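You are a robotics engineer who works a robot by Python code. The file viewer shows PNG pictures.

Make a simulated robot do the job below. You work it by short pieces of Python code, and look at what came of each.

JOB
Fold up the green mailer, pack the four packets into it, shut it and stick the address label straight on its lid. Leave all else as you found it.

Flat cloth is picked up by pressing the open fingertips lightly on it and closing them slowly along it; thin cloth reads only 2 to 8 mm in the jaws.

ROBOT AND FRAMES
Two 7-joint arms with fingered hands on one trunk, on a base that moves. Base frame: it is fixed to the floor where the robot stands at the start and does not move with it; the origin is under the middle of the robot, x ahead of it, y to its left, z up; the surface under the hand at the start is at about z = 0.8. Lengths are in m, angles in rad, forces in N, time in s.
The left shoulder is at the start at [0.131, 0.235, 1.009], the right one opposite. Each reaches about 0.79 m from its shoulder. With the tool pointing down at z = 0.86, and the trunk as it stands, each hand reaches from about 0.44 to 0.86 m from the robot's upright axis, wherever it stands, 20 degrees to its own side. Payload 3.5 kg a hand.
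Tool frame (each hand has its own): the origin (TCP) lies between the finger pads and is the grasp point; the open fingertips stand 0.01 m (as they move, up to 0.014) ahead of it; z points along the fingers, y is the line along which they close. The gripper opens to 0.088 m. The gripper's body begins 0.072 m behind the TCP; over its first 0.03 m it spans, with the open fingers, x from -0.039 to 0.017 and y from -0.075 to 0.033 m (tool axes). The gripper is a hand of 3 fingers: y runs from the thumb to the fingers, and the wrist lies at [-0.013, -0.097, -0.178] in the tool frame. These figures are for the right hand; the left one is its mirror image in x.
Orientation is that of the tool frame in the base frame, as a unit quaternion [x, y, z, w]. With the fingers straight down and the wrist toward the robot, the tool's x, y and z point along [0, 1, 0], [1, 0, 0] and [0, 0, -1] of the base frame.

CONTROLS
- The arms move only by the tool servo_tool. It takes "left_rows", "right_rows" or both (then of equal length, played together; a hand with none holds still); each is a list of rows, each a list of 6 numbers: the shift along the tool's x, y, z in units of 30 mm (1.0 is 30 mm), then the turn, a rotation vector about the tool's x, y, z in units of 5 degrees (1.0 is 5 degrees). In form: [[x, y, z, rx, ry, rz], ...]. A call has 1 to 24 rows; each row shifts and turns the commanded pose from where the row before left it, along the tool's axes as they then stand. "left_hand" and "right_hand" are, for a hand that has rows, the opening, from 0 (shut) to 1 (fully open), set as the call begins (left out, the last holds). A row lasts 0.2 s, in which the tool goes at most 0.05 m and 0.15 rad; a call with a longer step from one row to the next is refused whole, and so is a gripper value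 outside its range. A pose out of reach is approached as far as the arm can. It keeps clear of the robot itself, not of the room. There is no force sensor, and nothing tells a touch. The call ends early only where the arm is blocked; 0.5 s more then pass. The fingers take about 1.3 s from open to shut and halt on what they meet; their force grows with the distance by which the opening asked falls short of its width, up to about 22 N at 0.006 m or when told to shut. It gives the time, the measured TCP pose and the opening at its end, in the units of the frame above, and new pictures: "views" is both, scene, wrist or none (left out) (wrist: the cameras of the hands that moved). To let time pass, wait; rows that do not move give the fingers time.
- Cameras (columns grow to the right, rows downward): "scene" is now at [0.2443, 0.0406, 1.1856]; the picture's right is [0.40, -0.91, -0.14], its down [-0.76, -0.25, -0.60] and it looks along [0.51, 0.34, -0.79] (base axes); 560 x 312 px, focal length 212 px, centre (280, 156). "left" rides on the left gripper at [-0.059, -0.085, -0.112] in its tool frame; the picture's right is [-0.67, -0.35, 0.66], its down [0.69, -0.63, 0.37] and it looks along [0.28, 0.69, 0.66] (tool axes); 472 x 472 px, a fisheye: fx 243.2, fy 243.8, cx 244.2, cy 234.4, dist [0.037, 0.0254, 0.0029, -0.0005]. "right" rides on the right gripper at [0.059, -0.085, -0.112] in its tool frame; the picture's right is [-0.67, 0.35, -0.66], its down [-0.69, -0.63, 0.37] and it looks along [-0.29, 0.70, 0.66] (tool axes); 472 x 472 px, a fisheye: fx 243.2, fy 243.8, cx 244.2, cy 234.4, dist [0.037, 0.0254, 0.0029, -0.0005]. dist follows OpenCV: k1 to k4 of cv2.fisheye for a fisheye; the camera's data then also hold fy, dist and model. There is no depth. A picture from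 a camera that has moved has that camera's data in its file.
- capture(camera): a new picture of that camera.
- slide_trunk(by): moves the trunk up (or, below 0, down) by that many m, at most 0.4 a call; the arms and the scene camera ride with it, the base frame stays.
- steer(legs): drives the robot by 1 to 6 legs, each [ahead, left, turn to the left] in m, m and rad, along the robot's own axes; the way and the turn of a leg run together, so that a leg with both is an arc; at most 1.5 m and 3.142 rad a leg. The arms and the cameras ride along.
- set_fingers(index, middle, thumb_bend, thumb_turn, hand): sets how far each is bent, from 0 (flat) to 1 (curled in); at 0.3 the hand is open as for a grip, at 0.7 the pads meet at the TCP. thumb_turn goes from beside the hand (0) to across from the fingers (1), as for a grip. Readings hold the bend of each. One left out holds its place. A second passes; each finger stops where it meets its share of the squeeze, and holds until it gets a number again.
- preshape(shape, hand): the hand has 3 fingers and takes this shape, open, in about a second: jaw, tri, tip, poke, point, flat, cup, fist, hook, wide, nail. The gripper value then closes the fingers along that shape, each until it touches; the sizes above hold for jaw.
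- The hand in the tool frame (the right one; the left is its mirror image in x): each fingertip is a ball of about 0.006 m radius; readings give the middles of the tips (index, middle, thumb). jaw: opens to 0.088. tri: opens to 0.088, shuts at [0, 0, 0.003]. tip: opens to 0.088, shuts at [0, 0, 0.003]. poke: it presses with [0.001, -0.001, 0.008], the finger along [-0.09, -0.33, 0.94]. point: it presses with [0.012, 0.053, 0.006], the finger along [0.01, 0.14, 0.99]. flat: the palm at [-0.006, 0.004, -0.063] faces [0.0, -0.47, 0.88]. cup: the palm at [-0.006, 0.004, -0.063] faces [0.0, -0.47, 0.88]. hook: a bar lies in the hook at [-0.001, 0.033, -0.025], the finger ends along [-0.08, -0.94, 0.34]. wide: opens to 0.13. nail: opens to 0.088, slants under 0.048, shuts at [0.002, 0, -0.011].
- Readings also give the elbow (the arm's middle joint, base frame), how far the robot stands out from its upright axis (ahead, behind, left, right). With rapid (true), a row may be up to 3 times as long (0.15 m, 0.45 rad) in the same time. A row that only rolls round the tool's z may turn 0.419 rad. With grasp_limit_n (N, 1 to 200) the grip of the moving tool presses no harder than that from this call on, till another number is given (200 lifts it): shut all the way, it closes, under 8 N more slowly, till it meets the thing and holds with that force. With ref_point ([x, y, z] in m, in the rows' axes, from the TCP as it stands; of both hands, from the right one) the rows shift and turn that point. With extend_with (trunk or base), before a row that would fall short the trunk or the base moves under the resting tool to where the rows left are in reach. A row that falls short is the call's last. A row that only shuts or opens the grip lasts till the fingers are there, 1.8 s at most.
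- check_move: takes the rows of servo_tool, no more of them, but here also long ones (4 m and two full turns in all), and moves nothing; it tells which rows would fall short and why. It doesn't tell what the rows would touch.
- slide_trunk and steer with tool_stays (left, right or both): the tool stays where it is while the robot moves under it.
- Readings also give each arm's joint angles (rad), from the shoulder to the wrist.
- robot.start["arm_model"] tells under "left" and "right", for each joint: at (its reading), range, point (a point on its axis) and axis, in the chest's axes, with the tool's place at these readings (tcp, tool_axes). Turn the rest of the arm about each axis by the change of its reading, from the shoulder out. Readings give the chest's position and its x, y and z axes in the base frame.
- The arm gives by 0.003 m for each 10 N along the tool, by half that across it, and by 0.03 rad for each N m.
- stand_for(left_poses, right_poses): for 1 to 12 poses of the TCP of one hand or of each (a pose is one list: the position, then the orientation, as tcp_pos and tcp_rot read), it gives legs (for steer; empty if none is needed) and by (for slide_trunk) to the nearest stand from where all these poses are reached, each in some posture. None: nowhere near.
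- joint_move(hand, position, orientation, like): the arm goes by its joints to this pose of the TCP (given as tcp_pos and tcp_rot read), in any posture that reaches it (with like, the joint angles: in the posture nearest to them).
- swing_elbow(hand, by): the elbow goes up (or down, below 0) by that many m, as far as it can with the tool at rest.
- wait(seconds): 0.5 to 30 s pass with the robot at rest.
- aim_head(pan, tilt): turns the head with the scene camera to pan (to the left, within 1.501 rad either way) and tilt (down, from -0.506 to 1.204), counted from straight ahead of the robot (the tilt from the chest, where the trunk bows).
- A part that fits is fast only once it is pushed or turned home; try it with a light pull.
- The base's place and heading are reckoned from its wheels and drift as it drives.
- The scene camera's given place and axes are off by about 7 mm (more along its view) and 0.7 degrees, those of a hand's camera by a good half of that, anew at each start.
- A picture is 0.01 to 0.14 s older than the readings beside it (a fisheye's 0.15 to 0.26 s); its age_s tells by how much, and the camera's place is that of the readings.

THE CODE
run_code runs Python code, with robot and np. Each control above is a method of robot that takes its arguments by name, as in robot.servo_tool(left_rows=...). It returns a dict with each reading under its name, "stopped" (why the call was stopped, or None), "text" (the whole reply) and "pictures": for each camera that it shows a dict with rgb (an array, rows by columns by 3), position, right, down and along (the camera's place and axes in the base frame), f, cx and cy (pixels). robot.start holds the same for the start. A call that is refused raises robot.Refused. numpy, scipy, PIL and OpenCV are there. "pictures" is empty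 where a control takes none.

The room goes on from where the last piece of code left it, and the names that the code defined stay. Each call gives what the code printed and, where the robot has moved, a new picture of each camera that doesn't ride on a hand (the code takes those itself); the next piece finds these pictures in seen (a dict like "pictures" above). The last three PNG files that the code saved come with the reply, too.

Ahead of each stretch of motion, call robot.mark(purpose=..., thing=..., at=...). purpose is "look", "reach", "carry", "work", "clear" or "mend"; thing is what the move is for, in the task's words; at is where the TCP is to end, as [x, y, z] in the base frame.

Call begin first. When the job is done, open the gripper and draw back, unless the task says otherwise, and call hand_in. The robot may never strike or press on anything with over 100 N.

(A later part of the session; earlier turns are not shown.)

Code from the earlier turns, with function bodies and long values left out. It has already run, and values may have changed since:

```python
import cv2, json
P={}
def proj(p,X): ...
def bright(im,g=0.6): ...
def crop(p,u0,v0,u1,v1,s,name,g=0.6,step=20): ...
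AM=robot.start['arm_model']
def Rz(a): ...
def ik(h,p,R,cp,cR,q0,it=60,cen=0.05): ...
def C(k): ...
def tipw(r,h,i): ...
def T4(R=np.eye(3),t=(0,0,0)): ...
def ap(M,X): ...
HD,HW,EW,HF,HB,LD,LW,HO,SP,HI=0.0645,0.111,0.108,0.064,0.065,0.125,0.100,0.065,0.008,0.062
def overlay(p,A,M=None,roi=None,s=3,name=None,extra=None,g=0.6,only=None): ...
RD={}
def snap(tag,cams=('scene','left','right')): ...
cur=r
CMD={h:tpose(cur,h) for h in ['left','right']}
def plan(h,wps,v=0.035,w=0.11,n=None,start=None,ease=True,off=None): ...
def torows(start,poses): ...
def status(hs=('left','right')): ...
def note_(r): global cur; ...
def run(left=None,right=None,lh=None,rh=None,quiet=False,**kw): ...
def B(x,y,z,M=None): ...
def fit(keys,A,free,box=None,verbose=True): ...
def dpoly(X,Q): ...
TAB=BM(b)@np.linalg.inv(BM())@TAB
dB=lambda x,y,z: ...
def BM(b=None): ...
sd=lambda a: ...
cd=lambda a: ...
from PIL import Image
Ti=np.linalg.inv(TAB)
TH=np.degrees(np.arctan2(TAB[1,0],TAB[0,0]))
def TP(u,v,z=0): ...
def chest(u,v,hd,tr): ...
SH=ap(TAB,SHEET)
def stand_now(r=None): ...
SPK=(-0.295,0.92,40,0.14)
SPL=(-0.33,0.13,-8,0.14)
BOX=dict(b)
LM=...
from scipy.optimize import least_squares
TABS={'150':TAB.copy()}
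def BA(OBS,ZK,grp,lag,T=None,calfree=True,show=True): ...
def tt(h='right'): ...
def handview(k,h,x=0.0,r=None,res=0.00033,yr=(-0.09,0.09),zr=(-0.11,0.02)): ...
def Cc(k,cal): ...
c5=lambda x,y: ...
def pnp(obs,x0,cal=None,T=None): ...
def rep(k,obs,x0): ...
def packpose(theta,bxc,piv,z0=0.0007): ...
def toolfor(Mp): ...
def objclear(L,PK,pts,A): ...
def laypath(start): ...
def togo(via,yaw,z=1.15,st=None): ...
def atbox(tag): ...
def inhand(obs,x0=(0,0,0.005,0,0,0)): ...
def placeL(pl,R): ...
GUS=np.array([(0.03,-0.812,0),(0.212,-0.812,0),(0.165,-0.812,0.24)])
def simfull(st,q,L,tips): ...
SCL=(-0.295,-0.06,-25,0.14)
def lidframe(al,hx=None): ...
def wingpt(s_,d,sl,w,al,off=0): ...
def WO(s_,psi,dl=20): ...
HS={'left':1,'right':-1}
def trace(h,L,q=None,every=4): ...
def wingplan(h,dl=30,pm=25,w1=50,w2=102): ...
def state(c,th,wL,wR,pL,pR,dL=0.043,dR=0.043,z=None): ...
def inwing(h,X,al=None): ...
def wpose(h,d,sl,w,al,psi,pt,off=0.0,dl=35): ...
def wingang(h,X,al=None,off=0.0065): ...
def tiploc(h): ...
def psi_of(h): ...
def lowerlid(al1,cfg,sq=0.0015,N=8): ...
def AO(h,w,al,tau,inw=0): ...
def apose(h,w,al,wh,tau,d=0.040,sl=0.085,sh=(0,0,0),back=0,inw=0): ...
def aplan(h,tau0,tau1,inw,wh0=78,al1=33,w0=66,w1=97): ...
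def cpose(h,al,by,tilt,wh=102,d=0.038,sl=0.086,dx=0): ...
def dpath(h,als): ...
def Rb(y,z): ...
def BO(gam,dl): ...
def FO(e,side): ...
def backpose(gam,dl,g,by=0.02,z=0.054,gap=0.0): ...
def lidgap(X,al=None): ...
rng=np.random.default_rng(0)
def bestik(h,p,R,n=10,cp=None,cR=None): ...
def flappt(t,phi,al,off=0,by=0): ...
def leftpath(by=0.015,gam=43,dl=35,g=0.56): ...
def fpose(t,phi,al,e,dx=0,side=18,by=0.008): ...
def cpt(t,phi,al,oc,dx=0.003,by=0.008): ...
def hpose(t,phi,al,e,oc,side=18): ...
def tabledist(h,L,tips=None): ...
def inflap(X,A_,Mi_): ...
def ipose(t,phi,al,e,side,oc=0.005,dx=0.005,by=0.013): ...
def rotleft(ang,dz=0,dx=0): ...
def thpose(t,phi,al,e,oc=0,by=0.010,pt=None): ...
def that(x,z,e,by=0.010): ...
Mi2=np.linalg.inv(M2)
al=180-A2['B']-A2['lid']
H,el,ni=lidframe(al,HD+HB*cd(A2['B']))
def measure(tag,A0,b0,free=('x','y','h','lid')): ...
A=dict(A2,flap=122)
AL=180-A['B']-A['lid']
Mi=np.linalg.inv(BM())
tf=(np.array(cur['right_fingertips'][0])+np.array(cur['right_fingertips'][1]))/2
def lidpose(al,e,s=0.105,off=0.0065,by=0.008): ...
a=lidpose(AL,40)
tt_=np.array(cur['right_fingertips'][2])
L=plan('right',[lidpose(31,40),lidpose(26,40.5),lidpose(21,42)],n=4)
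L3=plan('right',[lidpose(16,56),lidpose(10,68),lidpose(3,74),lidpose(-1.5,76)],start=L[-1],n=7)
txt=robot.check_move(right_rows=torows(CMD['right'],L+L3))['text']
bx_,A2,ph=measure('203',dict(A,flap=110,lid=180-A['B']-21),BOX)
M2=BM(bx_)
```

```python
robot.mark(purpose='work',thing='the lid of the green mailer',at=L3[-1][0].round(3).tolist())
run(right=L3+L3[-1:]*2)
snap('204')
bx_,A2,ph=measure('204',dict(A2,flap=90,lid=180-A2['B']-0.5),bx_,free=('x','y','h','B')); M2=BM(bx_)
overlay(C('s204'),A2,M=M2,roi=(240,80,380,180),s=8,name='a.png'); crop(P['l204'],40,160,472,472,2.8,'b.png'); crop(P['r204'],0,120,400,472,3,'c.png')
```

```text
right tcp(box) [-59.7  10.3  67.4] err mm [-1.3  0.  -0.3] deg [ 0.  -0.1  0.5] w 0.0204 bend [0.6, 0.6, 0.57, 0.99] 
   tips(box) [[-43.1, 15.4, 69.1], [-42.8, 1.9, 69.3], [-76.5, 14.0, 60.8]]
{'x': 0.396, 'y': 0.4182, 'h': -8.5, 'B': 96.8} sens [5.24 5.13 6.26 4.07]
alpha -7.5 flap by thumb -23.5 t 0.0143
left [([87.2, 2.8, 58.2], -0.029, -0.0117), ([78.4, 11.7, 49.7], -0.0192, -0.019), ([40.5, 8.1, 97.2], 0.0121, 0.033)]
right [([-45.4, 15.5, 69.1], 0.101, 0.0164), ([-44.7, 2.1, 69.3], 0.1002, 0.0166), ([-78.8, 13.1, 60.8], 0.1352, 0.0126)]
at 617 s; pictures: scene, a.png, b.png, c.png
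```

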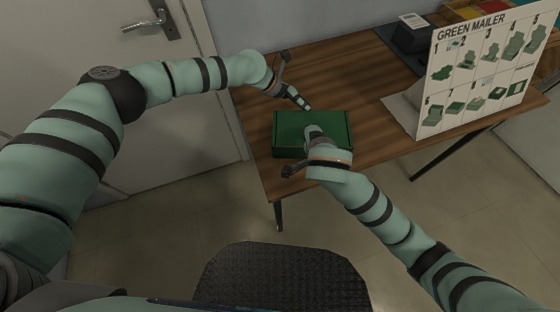

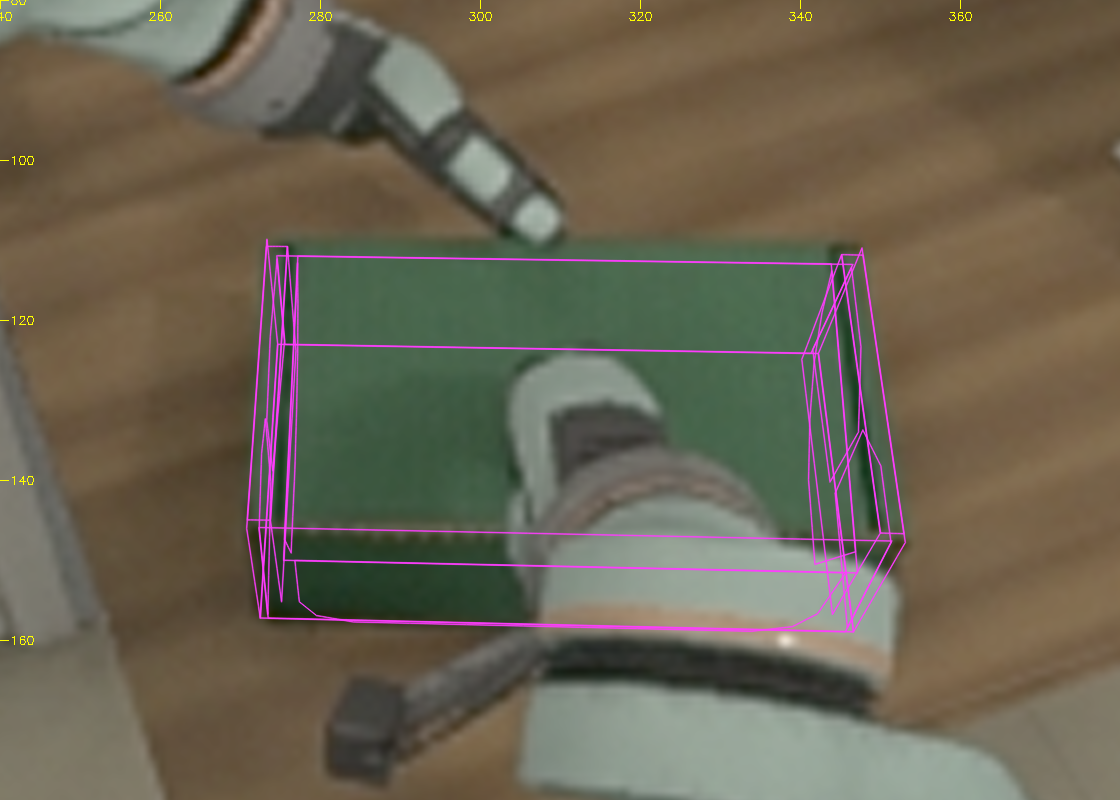

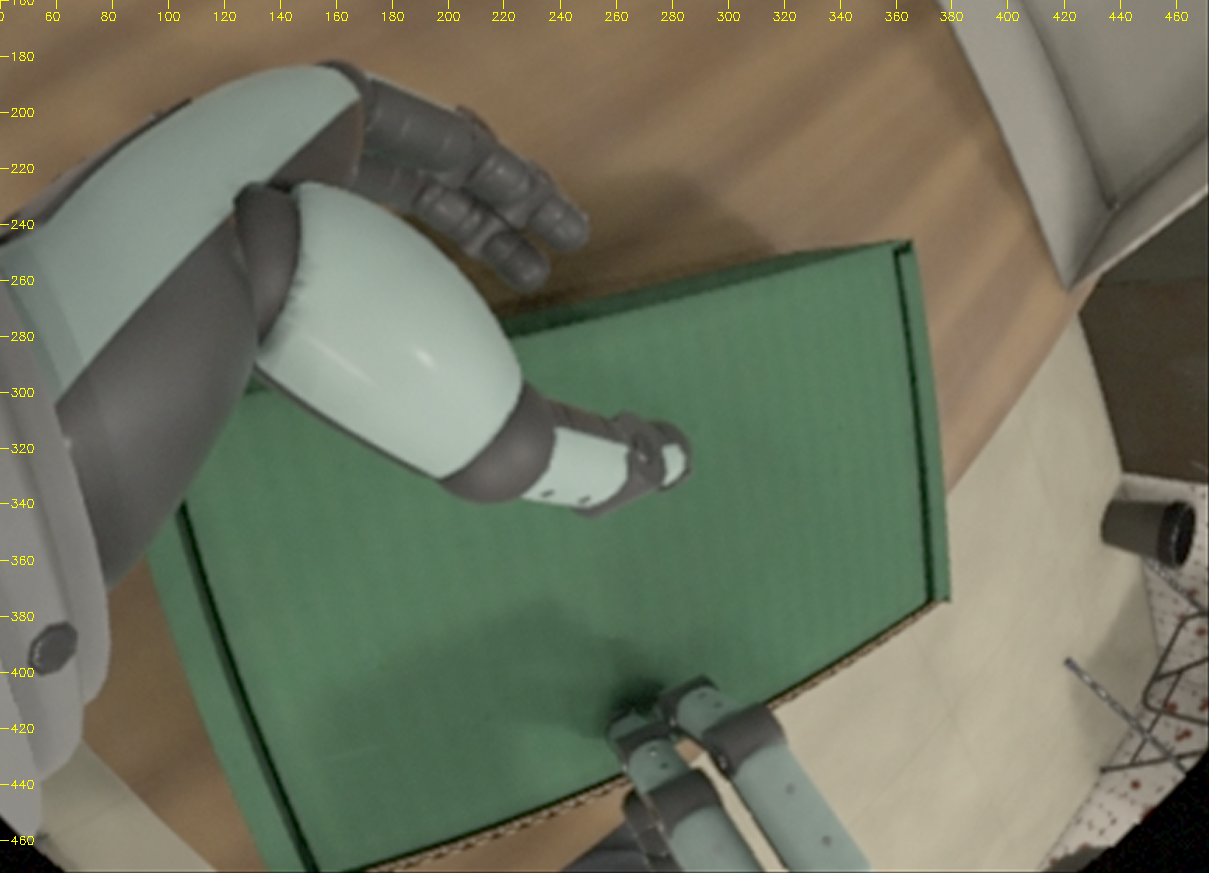

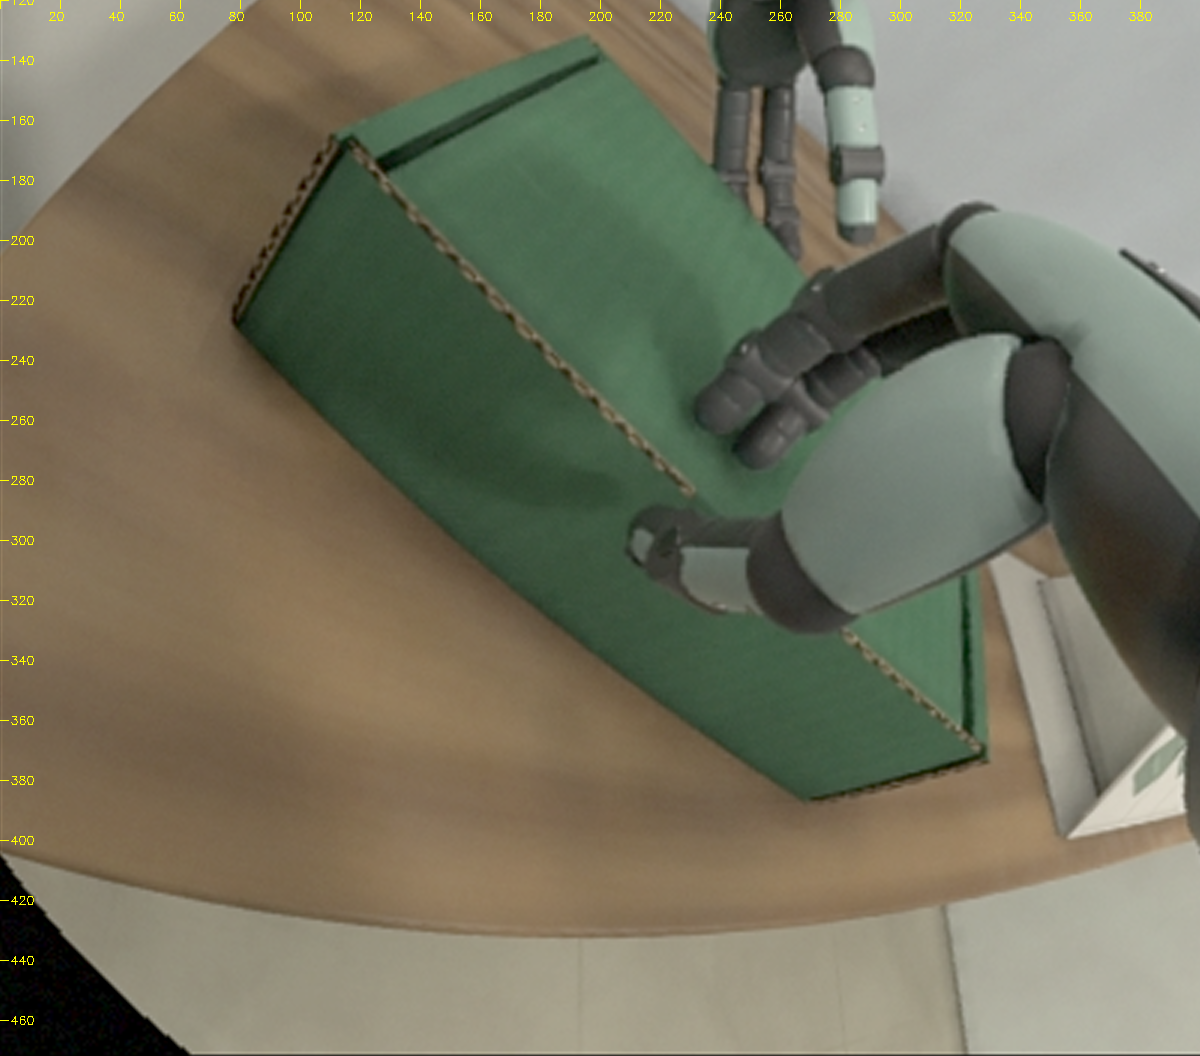

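```python
p0,R0_=CMD['right']
robot.mark(purpose='clear',thing='the lid of the green mailer',at=(p0+dB(-0.005,0,0.045)).round(3).tolist())
run(right=plan('right',[(p0+dB(-0.005,0,0.045),R0_)],n=4))
robot.wait(seconds=0.5)
snap('205')
A=dict(A,B=89,lid=91,flap=90,wL=90,wR=90)
bx_,A2=fit(['s205','l205','r205'],A,['x','y','h'],box=bx_); M2=BM(bx_)
overlay(C('s205'),A2,M=M2,roi=(240,80,380,180),s=8,name='a.png',only=['lid','sL','sR','F','base']); crop(P['l205'],40,160,472,472,2.8,'b.png'); crop(P['r205'],0,100,400,440,3,'c.png')
```

```text
right tcp(box) [-64.2  11.5 113.7] err mm [-0.7  1.2  1. ] deg [ 0.  -0.1  0.5] w 0.0194 bend [0.61, 0.6, 0.57, 0.99] 
   tips(box) [[-47.7, 17.2, 114.5], [-47.3, 3.1, 115.6], [-81.0, 15.2, 107.1]]
{'x': 0.3955, 'y': 0.4184, 'h': -8.1} sens [5.   5.05 5.87]
at 619 s; pictures: scene, a.png, b.png, c.png
```

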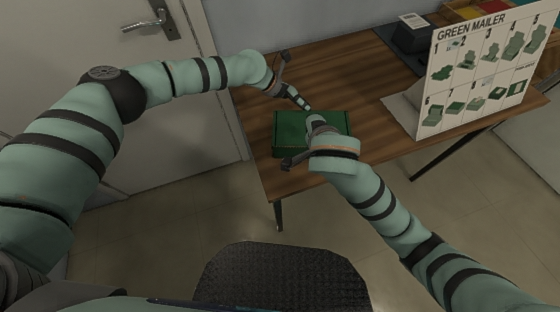

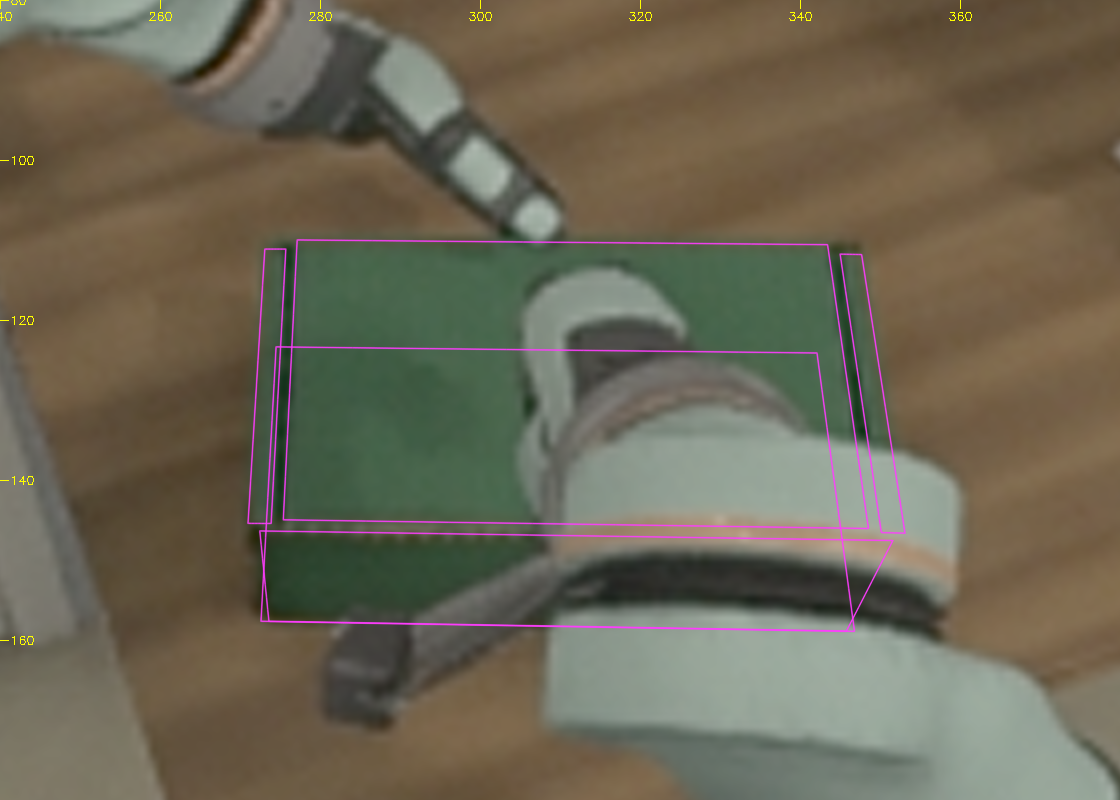

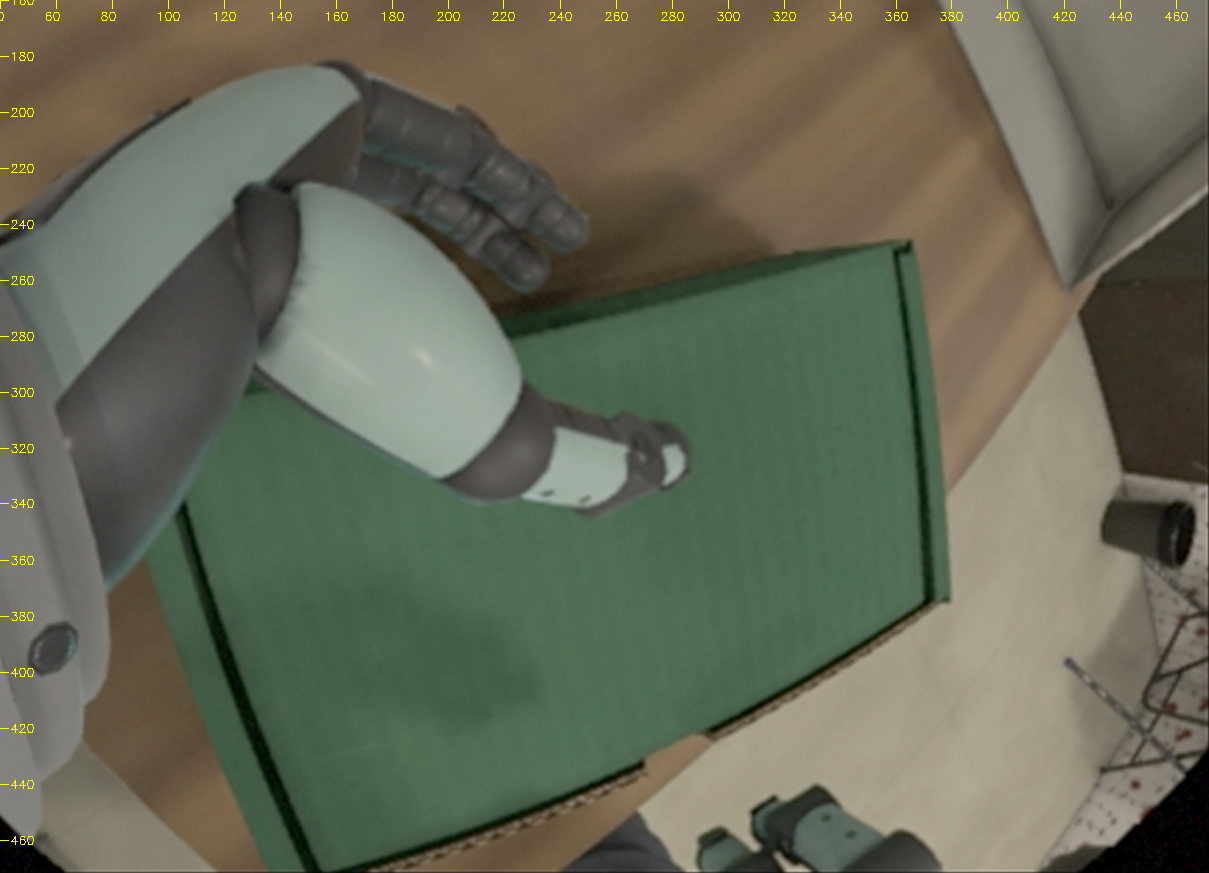

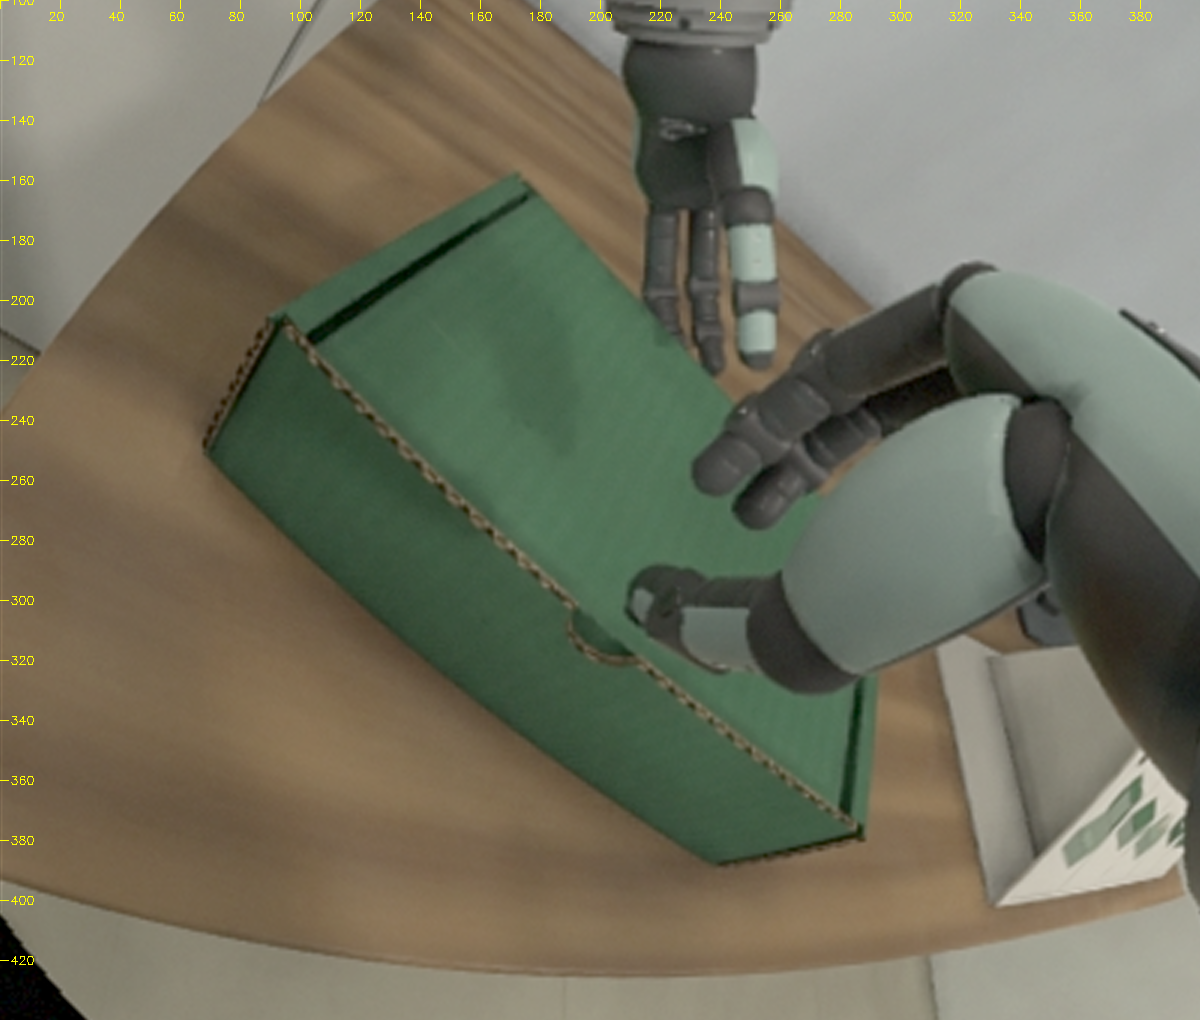

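```python
BOX.update(bx_); A=dict(A2); Mi=np.linalg.inv(BM()); BOXT=Ti@BM(); TABS['205']=TAB.copy()
print(BOX); print(ap(Ti,np.array([B(x,y,0) for x,y in [(-HD,HW),(HD,HW),(HD,-HW),(-HD,-HW)]])).round(3))
print(SPK,SPL,SCL,stand_now(),TH); print(LM)
print(sorted([k for k in P if k[1:].isdigit() and 150<=int(k[1:])<=181],key=lambda k:(int(k[1:]),k[0])))
im=[bright(P[k]['rgb'],0.7) for k in ['r164','r165','r170','r171','r176','r177']]
Image.fromarray(np.vstack([np.hstack(im[:3]),np.hstack(im[3:])])).save('a.png')
```

```text
{'x': 0.3955077429438731, 'y': 0.418435586683133, 'z': 0.802, 'h': -8.073241870203478, 'rx': 0, 'ry': 0}
[[ 0.123 -0.05   0.002]
 [ 0.243 -0.098  0.002]
 [ 0.16  -0.304  0.002]
 [ 0.041 -0.256  0.002]]
(-0.295, 0.92, 40, 0.14) (-0.33, 0.13, -8, 0.14) (-0.295, -0.06, -25, 0.14) (np.float64(-0.2946126862257005), np.float64(-0.08350017036954666), np.float64(-25.608173031333948), 0.145) 13.747946672125906
{'TL': array([ 0.17381889, -0.477629  ,  0.2666774 ]), 'TR': array([ 0.1813896 , -0.89802777,  0.26855648]), 'BL': array([ 0.02181472, -0.4811531 ,  0.00608075]), 'BR': array([ 0.03102427, -0.90269117,  0.00691237]), 'tFL': array([ 0.0004924 ,  0.00130267, -0.0003696 ]), 'tFR': array([ 0.   , -1.015,  0.   ]), 'tBL': array([0.59012934, 0.0028984 , 0.00223002])}
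['l150', 'r150', 's150', 'l151', 'r151', 's151', 'l152', 'r152', 's152', 'l153', 'r153', 's153', 'l154', 'r154', 's154', 'l155', 'r155', 's155', 'l156', 'r156', 's156', 'l157', 'r157', 's157', 'l158', 'r158', 's158', 'l159', 'r159', 's159', 'l160', 'r160', 's160', 'l161', 'r161', 's161', 'l162', 'r162', 's162', 'l163', 'r163', 's163', 'l164', 'r164', 's164', 'l165', 'r165', 's165', 'l166', 'r166', 's166', 'l167', 'r167', 's167', 'l168', 'r168', 's168', 'l169', 'r169', 's169', 'l170', 'r170', 's170', 'l171', 'r171', 's171', 'l172', 'r172', 's172', 'l173', 'r173', 's173', 'l174', 'r174', 's174', 'l175', 'r175', 's175', 'l176', 'r176', 's176', 'l177', 'r177', 's177', 'l178', 'r178', 's178', 'l179', 'r179', 's179', 'l180', 'r180', 's180', 'l181', 'r181', 's181']
at 619 s; pictures: a.png
```

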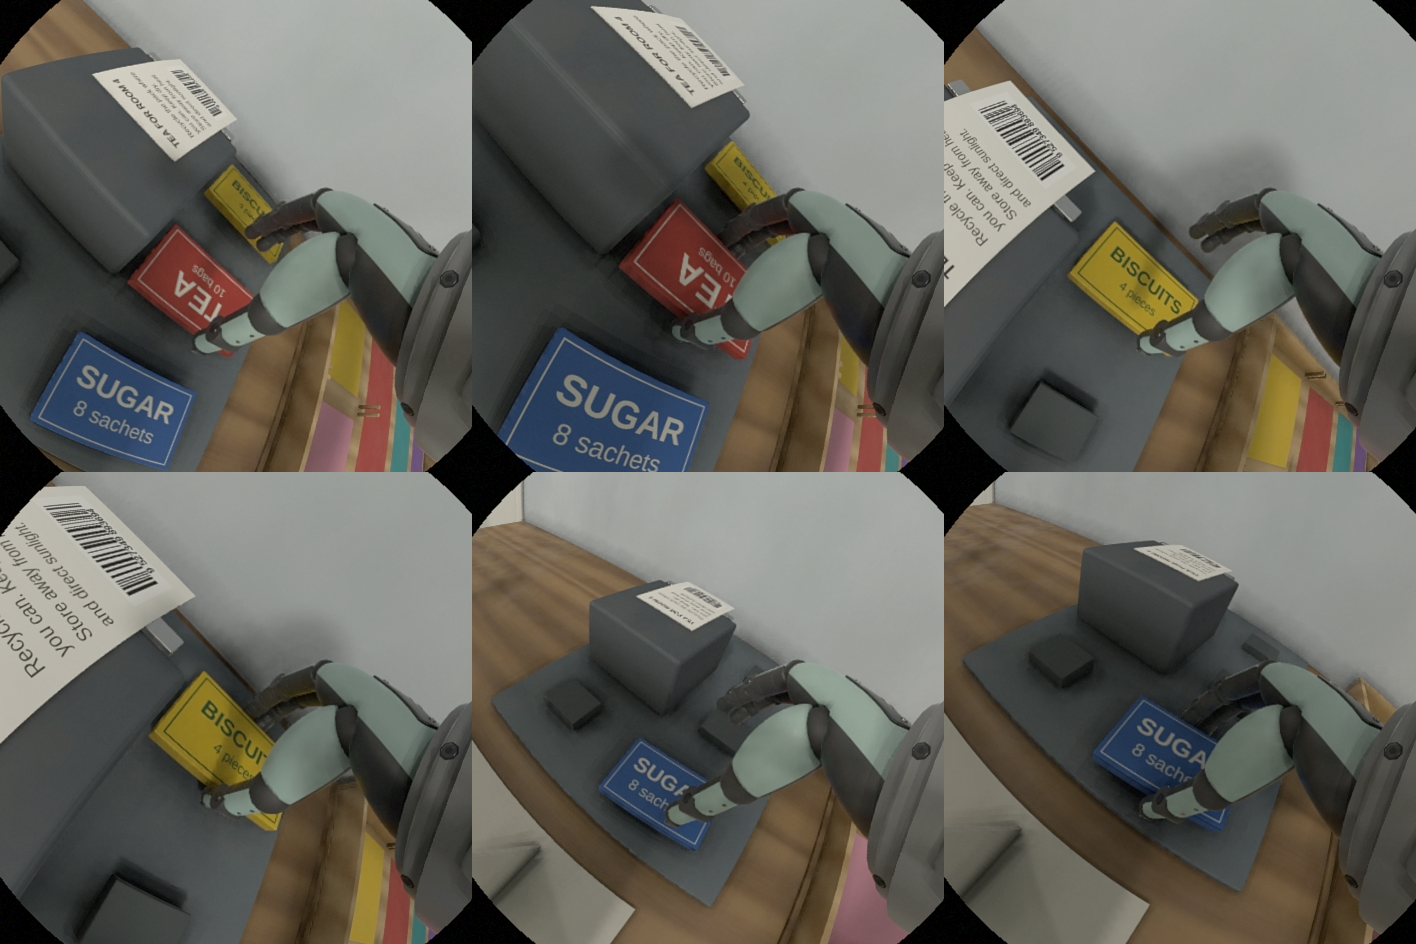

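```python
sc=[]
Ls_=np.array([LM[n] for n in ['TL','TR','BR','BL']])
for k in P:
    try:
        p=C(k); T=TABS.get(k[1:],TAB); X=ap(T,Ls_); c=X[2]*0.55+X[3]*0.2+X[1]*0.18+X[0]*0.07
        nrm=np.cross(X[1]-X[0],X[3]-X[0]); nrm/=np.linalg.norm(nrm)
        if nrm@T[:3,0]>0: nrm=-nrm
        d=np.array(p['position'])-c; uv=proj(p,c); Hh,Ww=p['rgb'].shape[:2]
        if 20<uv[0]<Ww-20 and 20<uv[1]<Hh-20 and d@nrm>0 and (-d)@np.array(p['along'])>0: sc.append(((d@nrm)/np.linalg.norm(d)**3,k,uv.round(0).tolist()))
    except Exception as e: pass
sc.sort(reverse=True); print(sc[:14])
def sheetrect(k,W=1000,Hh=700):
    T=TABS.get(k[1:],TAB); X=ap(T,Ls_); a,b=np.meshgrid(np.linspace(-0.03,1.03,W),np.linspace(-0.03,1.03,Hh))
    Q=(X[0]*((1-a)*(1-b))[...,None]+X[1]*(a*(1-b))[...,None]+X[2]*(a*b)[...,None]+X[3]*((1-a)*b)[...,None])
    uv=proj(C(k),Q.reshape(-1,3)).reshape(Hh,W,2).astype(np.float32); return cv2.remap(bright(P[k]['rgb'],0.8),uv[...,0],uv[...,1],cv2.INTER_CUBIC)
im=[sheetrect(s[1],760,530) for s in sc[:4]]
Image.fromarray(np.vstack([np.hstack(im[:2]),np.hstack(im[2:])])).save('a.png')
```

```text
[(np.float64(4.289994120306404), 's1', [299.0, 118.0]), (np.float64(4.240015410350049), 'r0', [174.0, 337.0]), (np.float64(3.245275330977783), 's0', [527.0, 219.0]), (np.float64(3.165812414677136), 'r169', [58.0, 359.0]), (np.float64(3.073634793309035), 'r163', [52.0, 363.0]), (np.float64(3.054651140503586), 'r175', [48.0, 354.0]), (np.float64(2.729355328283181), 's172', [344.0, 171.0]), (np.float64(2.729148174402871), 's171', [344.0, 171.0]), (np.float64(2.7246405374888223), 's153', [345.0, 171.0]), (np.float64(2.7244994652591674), 's158', [345.0, 171.0]), (np.float64(2.724470020989675), 's152', [345.0, 171.0]), (np.float64(2.7243124985365252), 's157', [345.0, 171.0]),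 (np.float64(2.723522640864756), 's159', [345.0, 171.0]), (np.float64(2.722644014559375), 's151', [345.0, 171.0])]
at 619 s; pictures: a.png
```

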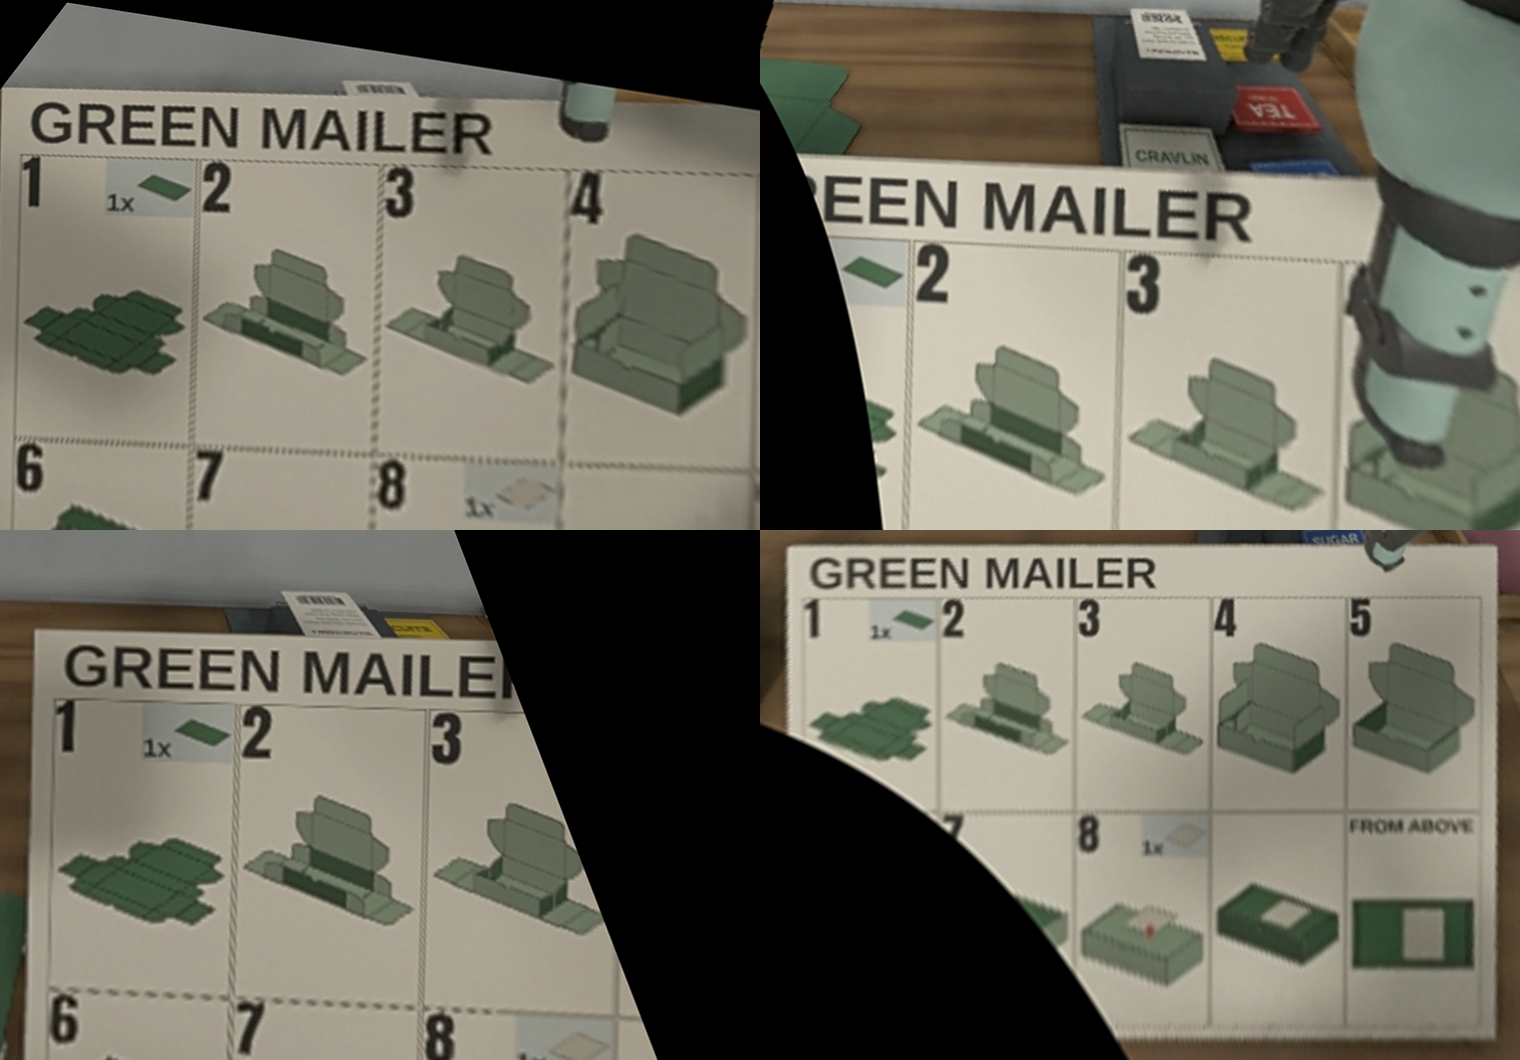

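```python
def RT_(y,z):
    y=np.array(y,float); z=np.array(z,float); z/=np.linalg.norm(z); y-=z*(y@z); y/=np.linalg.norm(y); return Rz(TH)@np.array([np.cross(y,z),y,z]).T
def LO(yaw,tilt,sg=1): # palm up; sg=1: from the right, pointing left; yaw>0: the wrist nearer the robot
    return RT_((0,0,-1),(sd(yaw)*cd(tilt),sg*cd(yaw)*cd(tilt),-sd(tilt)))
def armsheet(pts):
    d=9
    for a,b_,r_ in [(pts[2],pts[3],0.06),(pts[3],pts[4],0.055),(pts[4],pts[5],0.048),(pts[5],pts[6],0.045)]:
        X=np.linspace(a,b_,8); d=min(d,dpoly(X,SH).min()-r_,dpoly(ap(Ti,X),GUS).min()-r_)
    return round(float(d),3)
def iks(h,p,R,st,n=10):
    cp,cR=chest(*st); rg=np.array(AM[h]['range']); out=[]
    for i in range(n):
        q0=np.array([1.3,0.6,-1.5,0.9,rng.uniform(-2.5,2.5),rng.choice([-1,1]),rng.uniform(-2.5,2.5)])+np.r_[rng.normal(0,0.4,4),0,0,0]
        q,e,m,pts=ik(h,p,R,cp,cR,np.clip(q0,rg[:,0]+.05,rg[:,1]-.05),it=36,cen=0.05)
        if e<0.002: out.append((round(float(m),2),q.round(1).tolist(),armsheet(pts)))
    out.sort(key=lambda x:-x[0]); res=[]
    for o in out:
        if all(np.abs(np.array(o[1])-np.array(r[1])).max()>1.4 for r in res): res.append(o)
    return res[:3]
print([ (k,cur[k]) for k in cur if 'stand' in k or 'out' in k])
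pL=TP(0.507,0.762,0.084)
for st in [(-0.295,0.92,40,0.14),(-0.295,0.98,60,0.14),(-0.295,1.02,70,0.1),(-0.295,1.0,50,0.05),(-0.295,1.05,70,0.05),(-0.295,0.95,40,0.0)]:
    print(st,iks('right',pL,LO(0,10),st))
print('from the left')
pL2=TP(0.507,0.738,0.084)
for h,st in [('left',(-0.295,0.45,-60,0.05)),('left',(-0.295,0.40,-50,0.05)),('right',(-0.295,0.35,50,0.05))]:
    print(h,st,iks(h,pL2,LO(0,10,-1),st))
```

```text
[("right joints allow a turn about the tool's z of", [0.524, -5.585]), ('stands out', [0.63, 0.249, 0.373, 0.346])]
(-0.295, 0.92, 40, 0.14) []
(-0.295, 0.98, 60, 0.14) [(0.48, [0.9, 1.2, -1.1, 0.5, -0.8, 1.2, -1.8], 0.075), (0.39, [1.2, 1.2, -2.2, 0.5, -2.4, -1.2, 1.7], 0.063)]
(-0.295, 1.02, 70, 0.1) [(0.84, [1.0, 1.6, -1.5, 0.9, -0.3, 1.0, -1.8], 0.09)]
(-0.295, 1.0, 50, 0.05) [(0.78, [1.3, 1.3, -1.1, 0.8, -1.2, 1.2, -1.4], 0.122), (0.18, [1.8, 1.2, -2.4, 0.8, -2.6, -1.1, 1.9], 0.09)]
(-0.295, 1.05, 70, 0.05) [(0.82, [1.0, 1.7, -1.3, 1.0, -0.5, 1.0, -1.6], 0.102), (0.06, [1.7, 1.7, -2.2, 1.0, -2.8, -1.0, 1.9], 0.088)]
(-0.295, 0.95, 40, 0.0) [(0.87, [1.8, 1.3, -1.6, 0.9, -0.9, 1.2, -1.5], 0.11), (0.39, [1.4, 1.2, -0.7, 0.9, 2.3, -1.5, 2.6], 0.11), (0.13, [2.1, 1.2, -2.4, 0.9, -2.7, -1.1, 2.0], 0.082)]
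from the left
left (-0.295, 0.45, -60, 0.05) [(0.84, [1.4, 1.5, -1.6, 0.9, -0.6, 1.0, -1.5], -0.003), (0.2, [1.8, 1.4, -2.4, 0.9, -2.7, -1.0, 1.9], -0.008)]
left (-0.295, 0.4, -50, 0.05) []
right (-0.295, 0.35, 50, 0.05) [(0.29, [1.1, 1.5, -1.8, 0.3, -1.8, 1.5, 1.1], -0.05), (0.28, [0.9, 1.5, -1.1, 0.3, 1.8, -1.6, -1.1], -0.051)]
at 619 s; pictures: none, as the robot has not moved
```

```python
print([k for k in TABS])
LAB=np.array([(0.417,0.711,0.082),(0.417,0.789,0.082),(0.516,0.789,0.085),(0.516,0.711,0.085)])
BLK=np.array([(0.364,0.693,0.081),(0.364,0.812,0.081),(0.485,0.812,0.081),(0.485,0.693,0.081),(0.485,0.812,0.003),(0.364,0.812,0.003)])
def tp_(k,X): T=TABS.get(k[1:],TAB); return [ap(T,(a,-b,c)) for a,b,c in X]
o1=overlay(C('r171'),None,roi=(0,0,240,240),s=4,extra=tp_('r171',LAB)+tp_('r171',BLK),g=0.5)
o2=overlay(C('r170'),None,roi=(0,60,180,300),s=4,extra=tp_('r170',LAB)+tp_('r170',BLK),g=0.5)
Image.fromarray(np.hstack([o1,o2])).save('a.png')
o1=overlay(C('r165'),None,roi=(100,0,300,220),s=4,extra=tp_('r165',LAB)+tp_('r165',BLK),g=0.5)
o2=overlay(C('r164'),None,roi=(70,20,270,240),s=4,extra=tp_('r164',LAB)+tp_('r164',BLK),g=0.5)
Image.fromarray(np.hstack([o1,o2])).save('b.png')
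seenS=set()
for k,r in RD.items():
    for h in HS:
        b=tuple(np.round(r[h+'_bend'],1))
        if abs(b[0]-b[1])>0.25 and b not in seenS: seenS.add(b); print(k,h,r[h+'_bend'],r[h+'_fingertips'])
```

```text
['150', '151', '152', '153', '154', '155', '156', '157', '158', '159', '160', '161', '162', '163', '164', '165', '166', '167', '168', '169', '170', '171', '172', '173', '174', '175', '176', '177', '178', '179', '180', '181', '205']
s125 right [0.65, 0.91, 1.0, 0.92] [[0.0009, 0.0055, 0.0043], [-0.0084, -0.0024, -0.0373], [0.0101, 0.0027, -0.032]]
s134 right [0.32, 0.71, 0.64, 1.0] [[0.0047, 0.0472, 0.0038], [-0.0086, 0.0027, 0.0028], [0.0003, -0.0139, 0.0034]]
s188 left [0.41, 0.71, 0.33, 1.0] [[-0.0054, 0.0345, 0.0061], [0.0087, 0.0031, 0.0034], [0.0048, -0.0464, 0.0023]]
at 619 s; pictures: a.png, b.png
```

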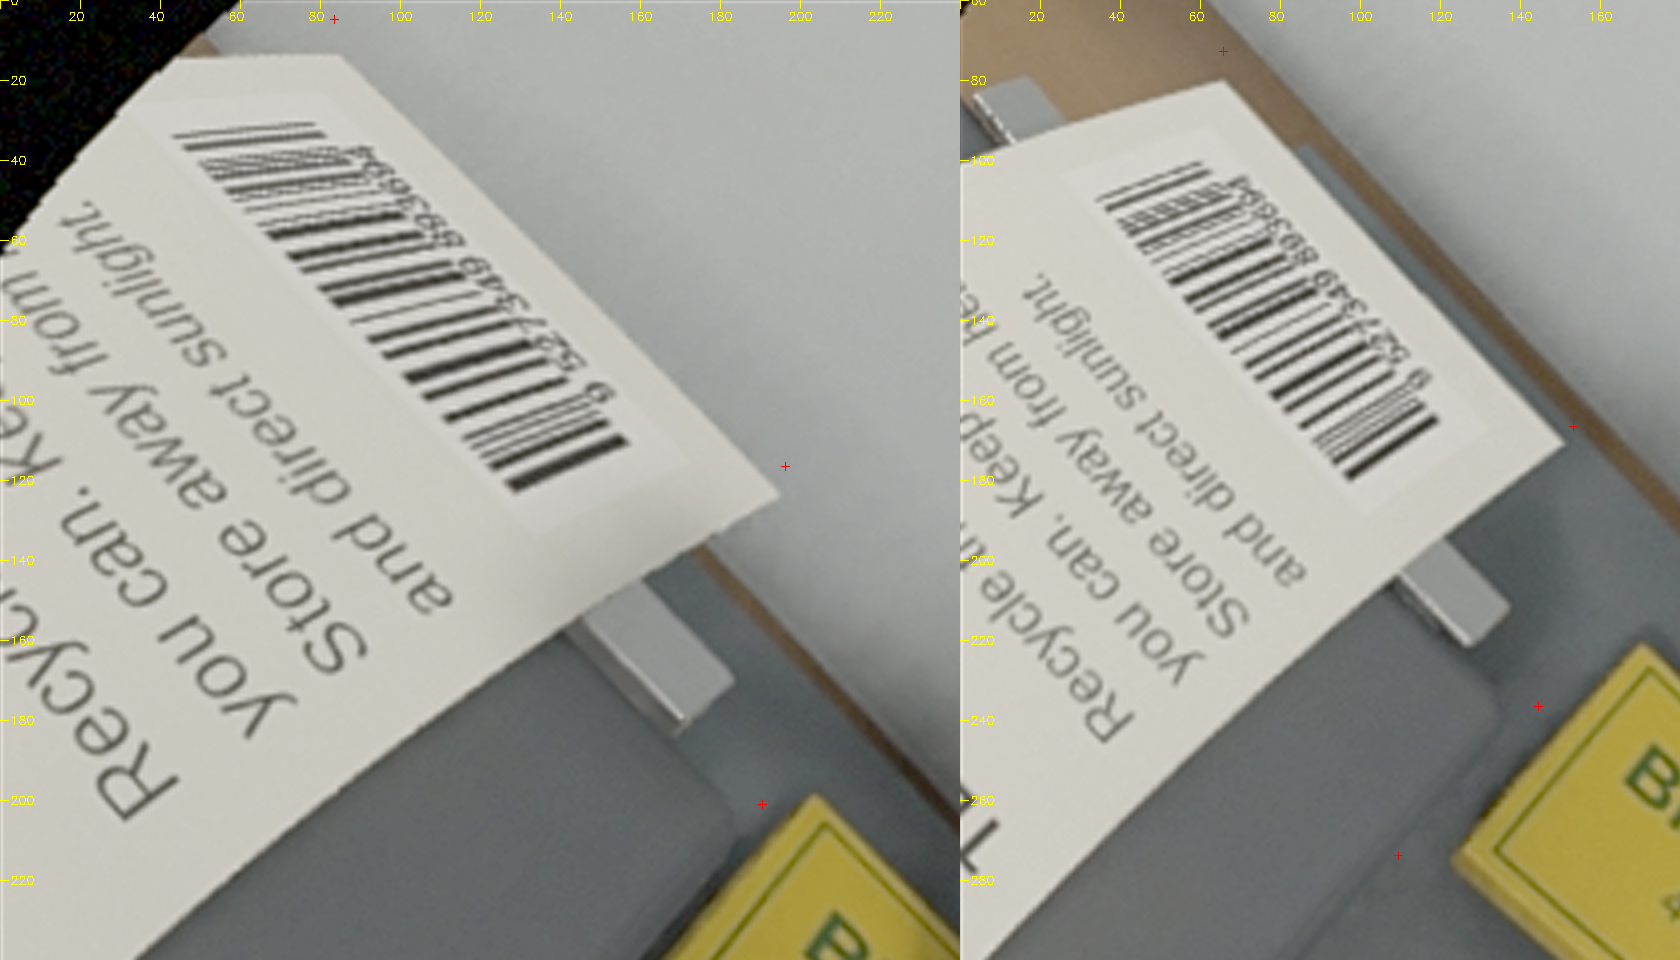

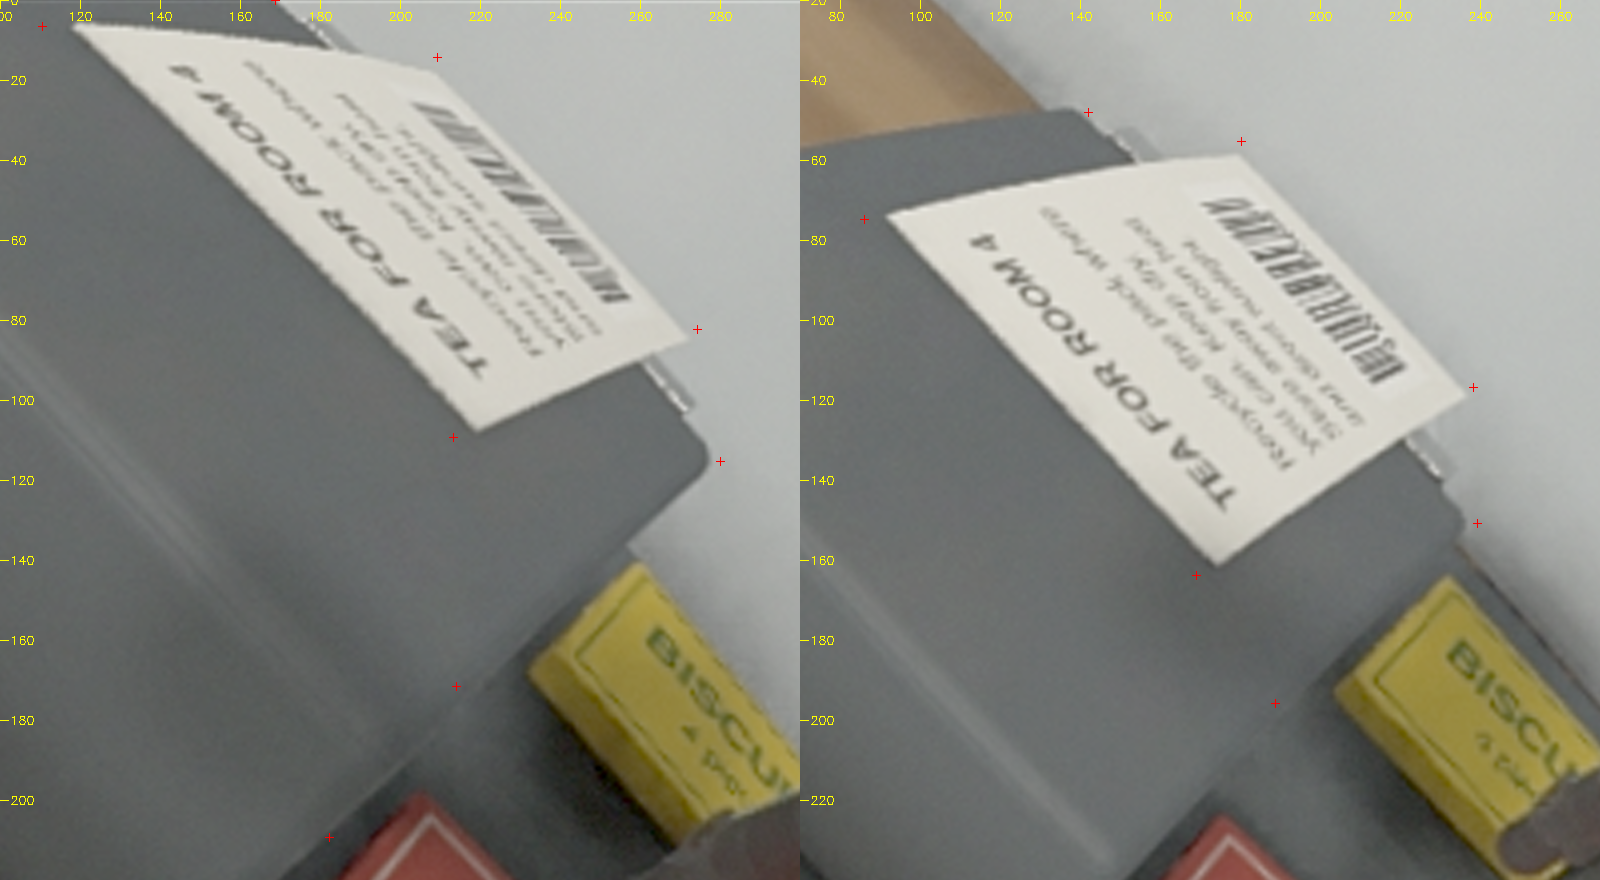

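```python
obsL={'EL':[('r171',85,14),('r170',66,80),('r165',209,18.5),('r164',180,58.5)],'ER':[('r171',194.7,123.5),('r170',151,170.5),('r165',272,85),('r164',236.5,118.5)],
'NL':[('r165',118,6.5),('r164',91.3,74)],'NR':[('r165',219.3,108),('r164',174,161.3)],'BOR':[('r171',183.5,170.3),('r170',137.3,211.5),('r164',234.3,137)],'BIR':[('r171',170.5,181.5),('r170',127.5,221),('r165',271.5,102.5),('r164',230.5,139.5)],'BOL':[('r170',16.5,79),('r164',153,51)],'BC':[('r171',184,205),('r170',135,237),('r165',277.5,114),('r164',236.3,151)]}
names=list(obsL); X0=np.array([(0.516,-0.711,0.083),(0.516,-0.789,0.083),(0.417,-0.711,0.082),(0.417,-0.789,0.082),(0.493,-0.8,0.082),(0.485,-0.8,0.082),(0.493,-0.7,0.082),(0.485,-0.81,0.08)])
def resL(x):
    X=x[:24].reshape(-1,3); r=[]
    for i,n in enumerate(names):
        for k,u,v in obsL[n]:
            T=TABS[k[1:]]
            if k in('r164','r165'): T=T@T4(np.eye(3),(0.46,-0.75,0))@T4(Rz(x[26]),(x[24],x[25],0))@T4(np.eye(3),(-0.46,0.75,0))
            r+=list(proj(C(k),ap(T,X[i]))-[u,v])
    return np.r_[r,x[24:26]*100,x[26]*0.5]
s=least_squares(resL,np.r_[X0.ravel(),0,0,0],x_scale=[0.001]*26+[0.1]); XL=dict(zip(names,s.x[:24].reshape(-1,3)))
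for n in names: print(n,(XL[n]*1000).round(1))
print(s.x[24:],np.abs(s.fun).max().round(2)); print('w',np.linalg.norm(XL['EL']-XL['ER']),np.linalg.norm(XL['NL']-XL['NR']),'l',np.linalg.norm(XL['EL']-XL['NL']),np.linalg.norm(XL['ER']-XL['NR']))
im=[sheetrect(k,1500,1050)[560:900,800:1480] for k in ['r169','r163','r175']]
Image.fromarray(np.vstack(im)).save('a.png')
```

```text
EL [ 515.2 -714.2   82.4]
ER [ 515.3 -790.1   82.5]
NL [ 419.4 -714.1   83.4]
NR [ 420.3 -791.1   83. ]
BOR [ 491.  -802.2   82.7]
BIR [ 483.3 -802.3   82.7]
BOL [ 490.7 -701.6   82.2]
BC [ 481.  -810.7   81.7]
[ 5.87994102e-05  1.13324412e-03 -1.37038149e-01] 2.83
w 0.07588527029937553 0.07697988491726322 l 0.09576362248846147 0.09497642108071969
at 619 s; pictures: a.png
```

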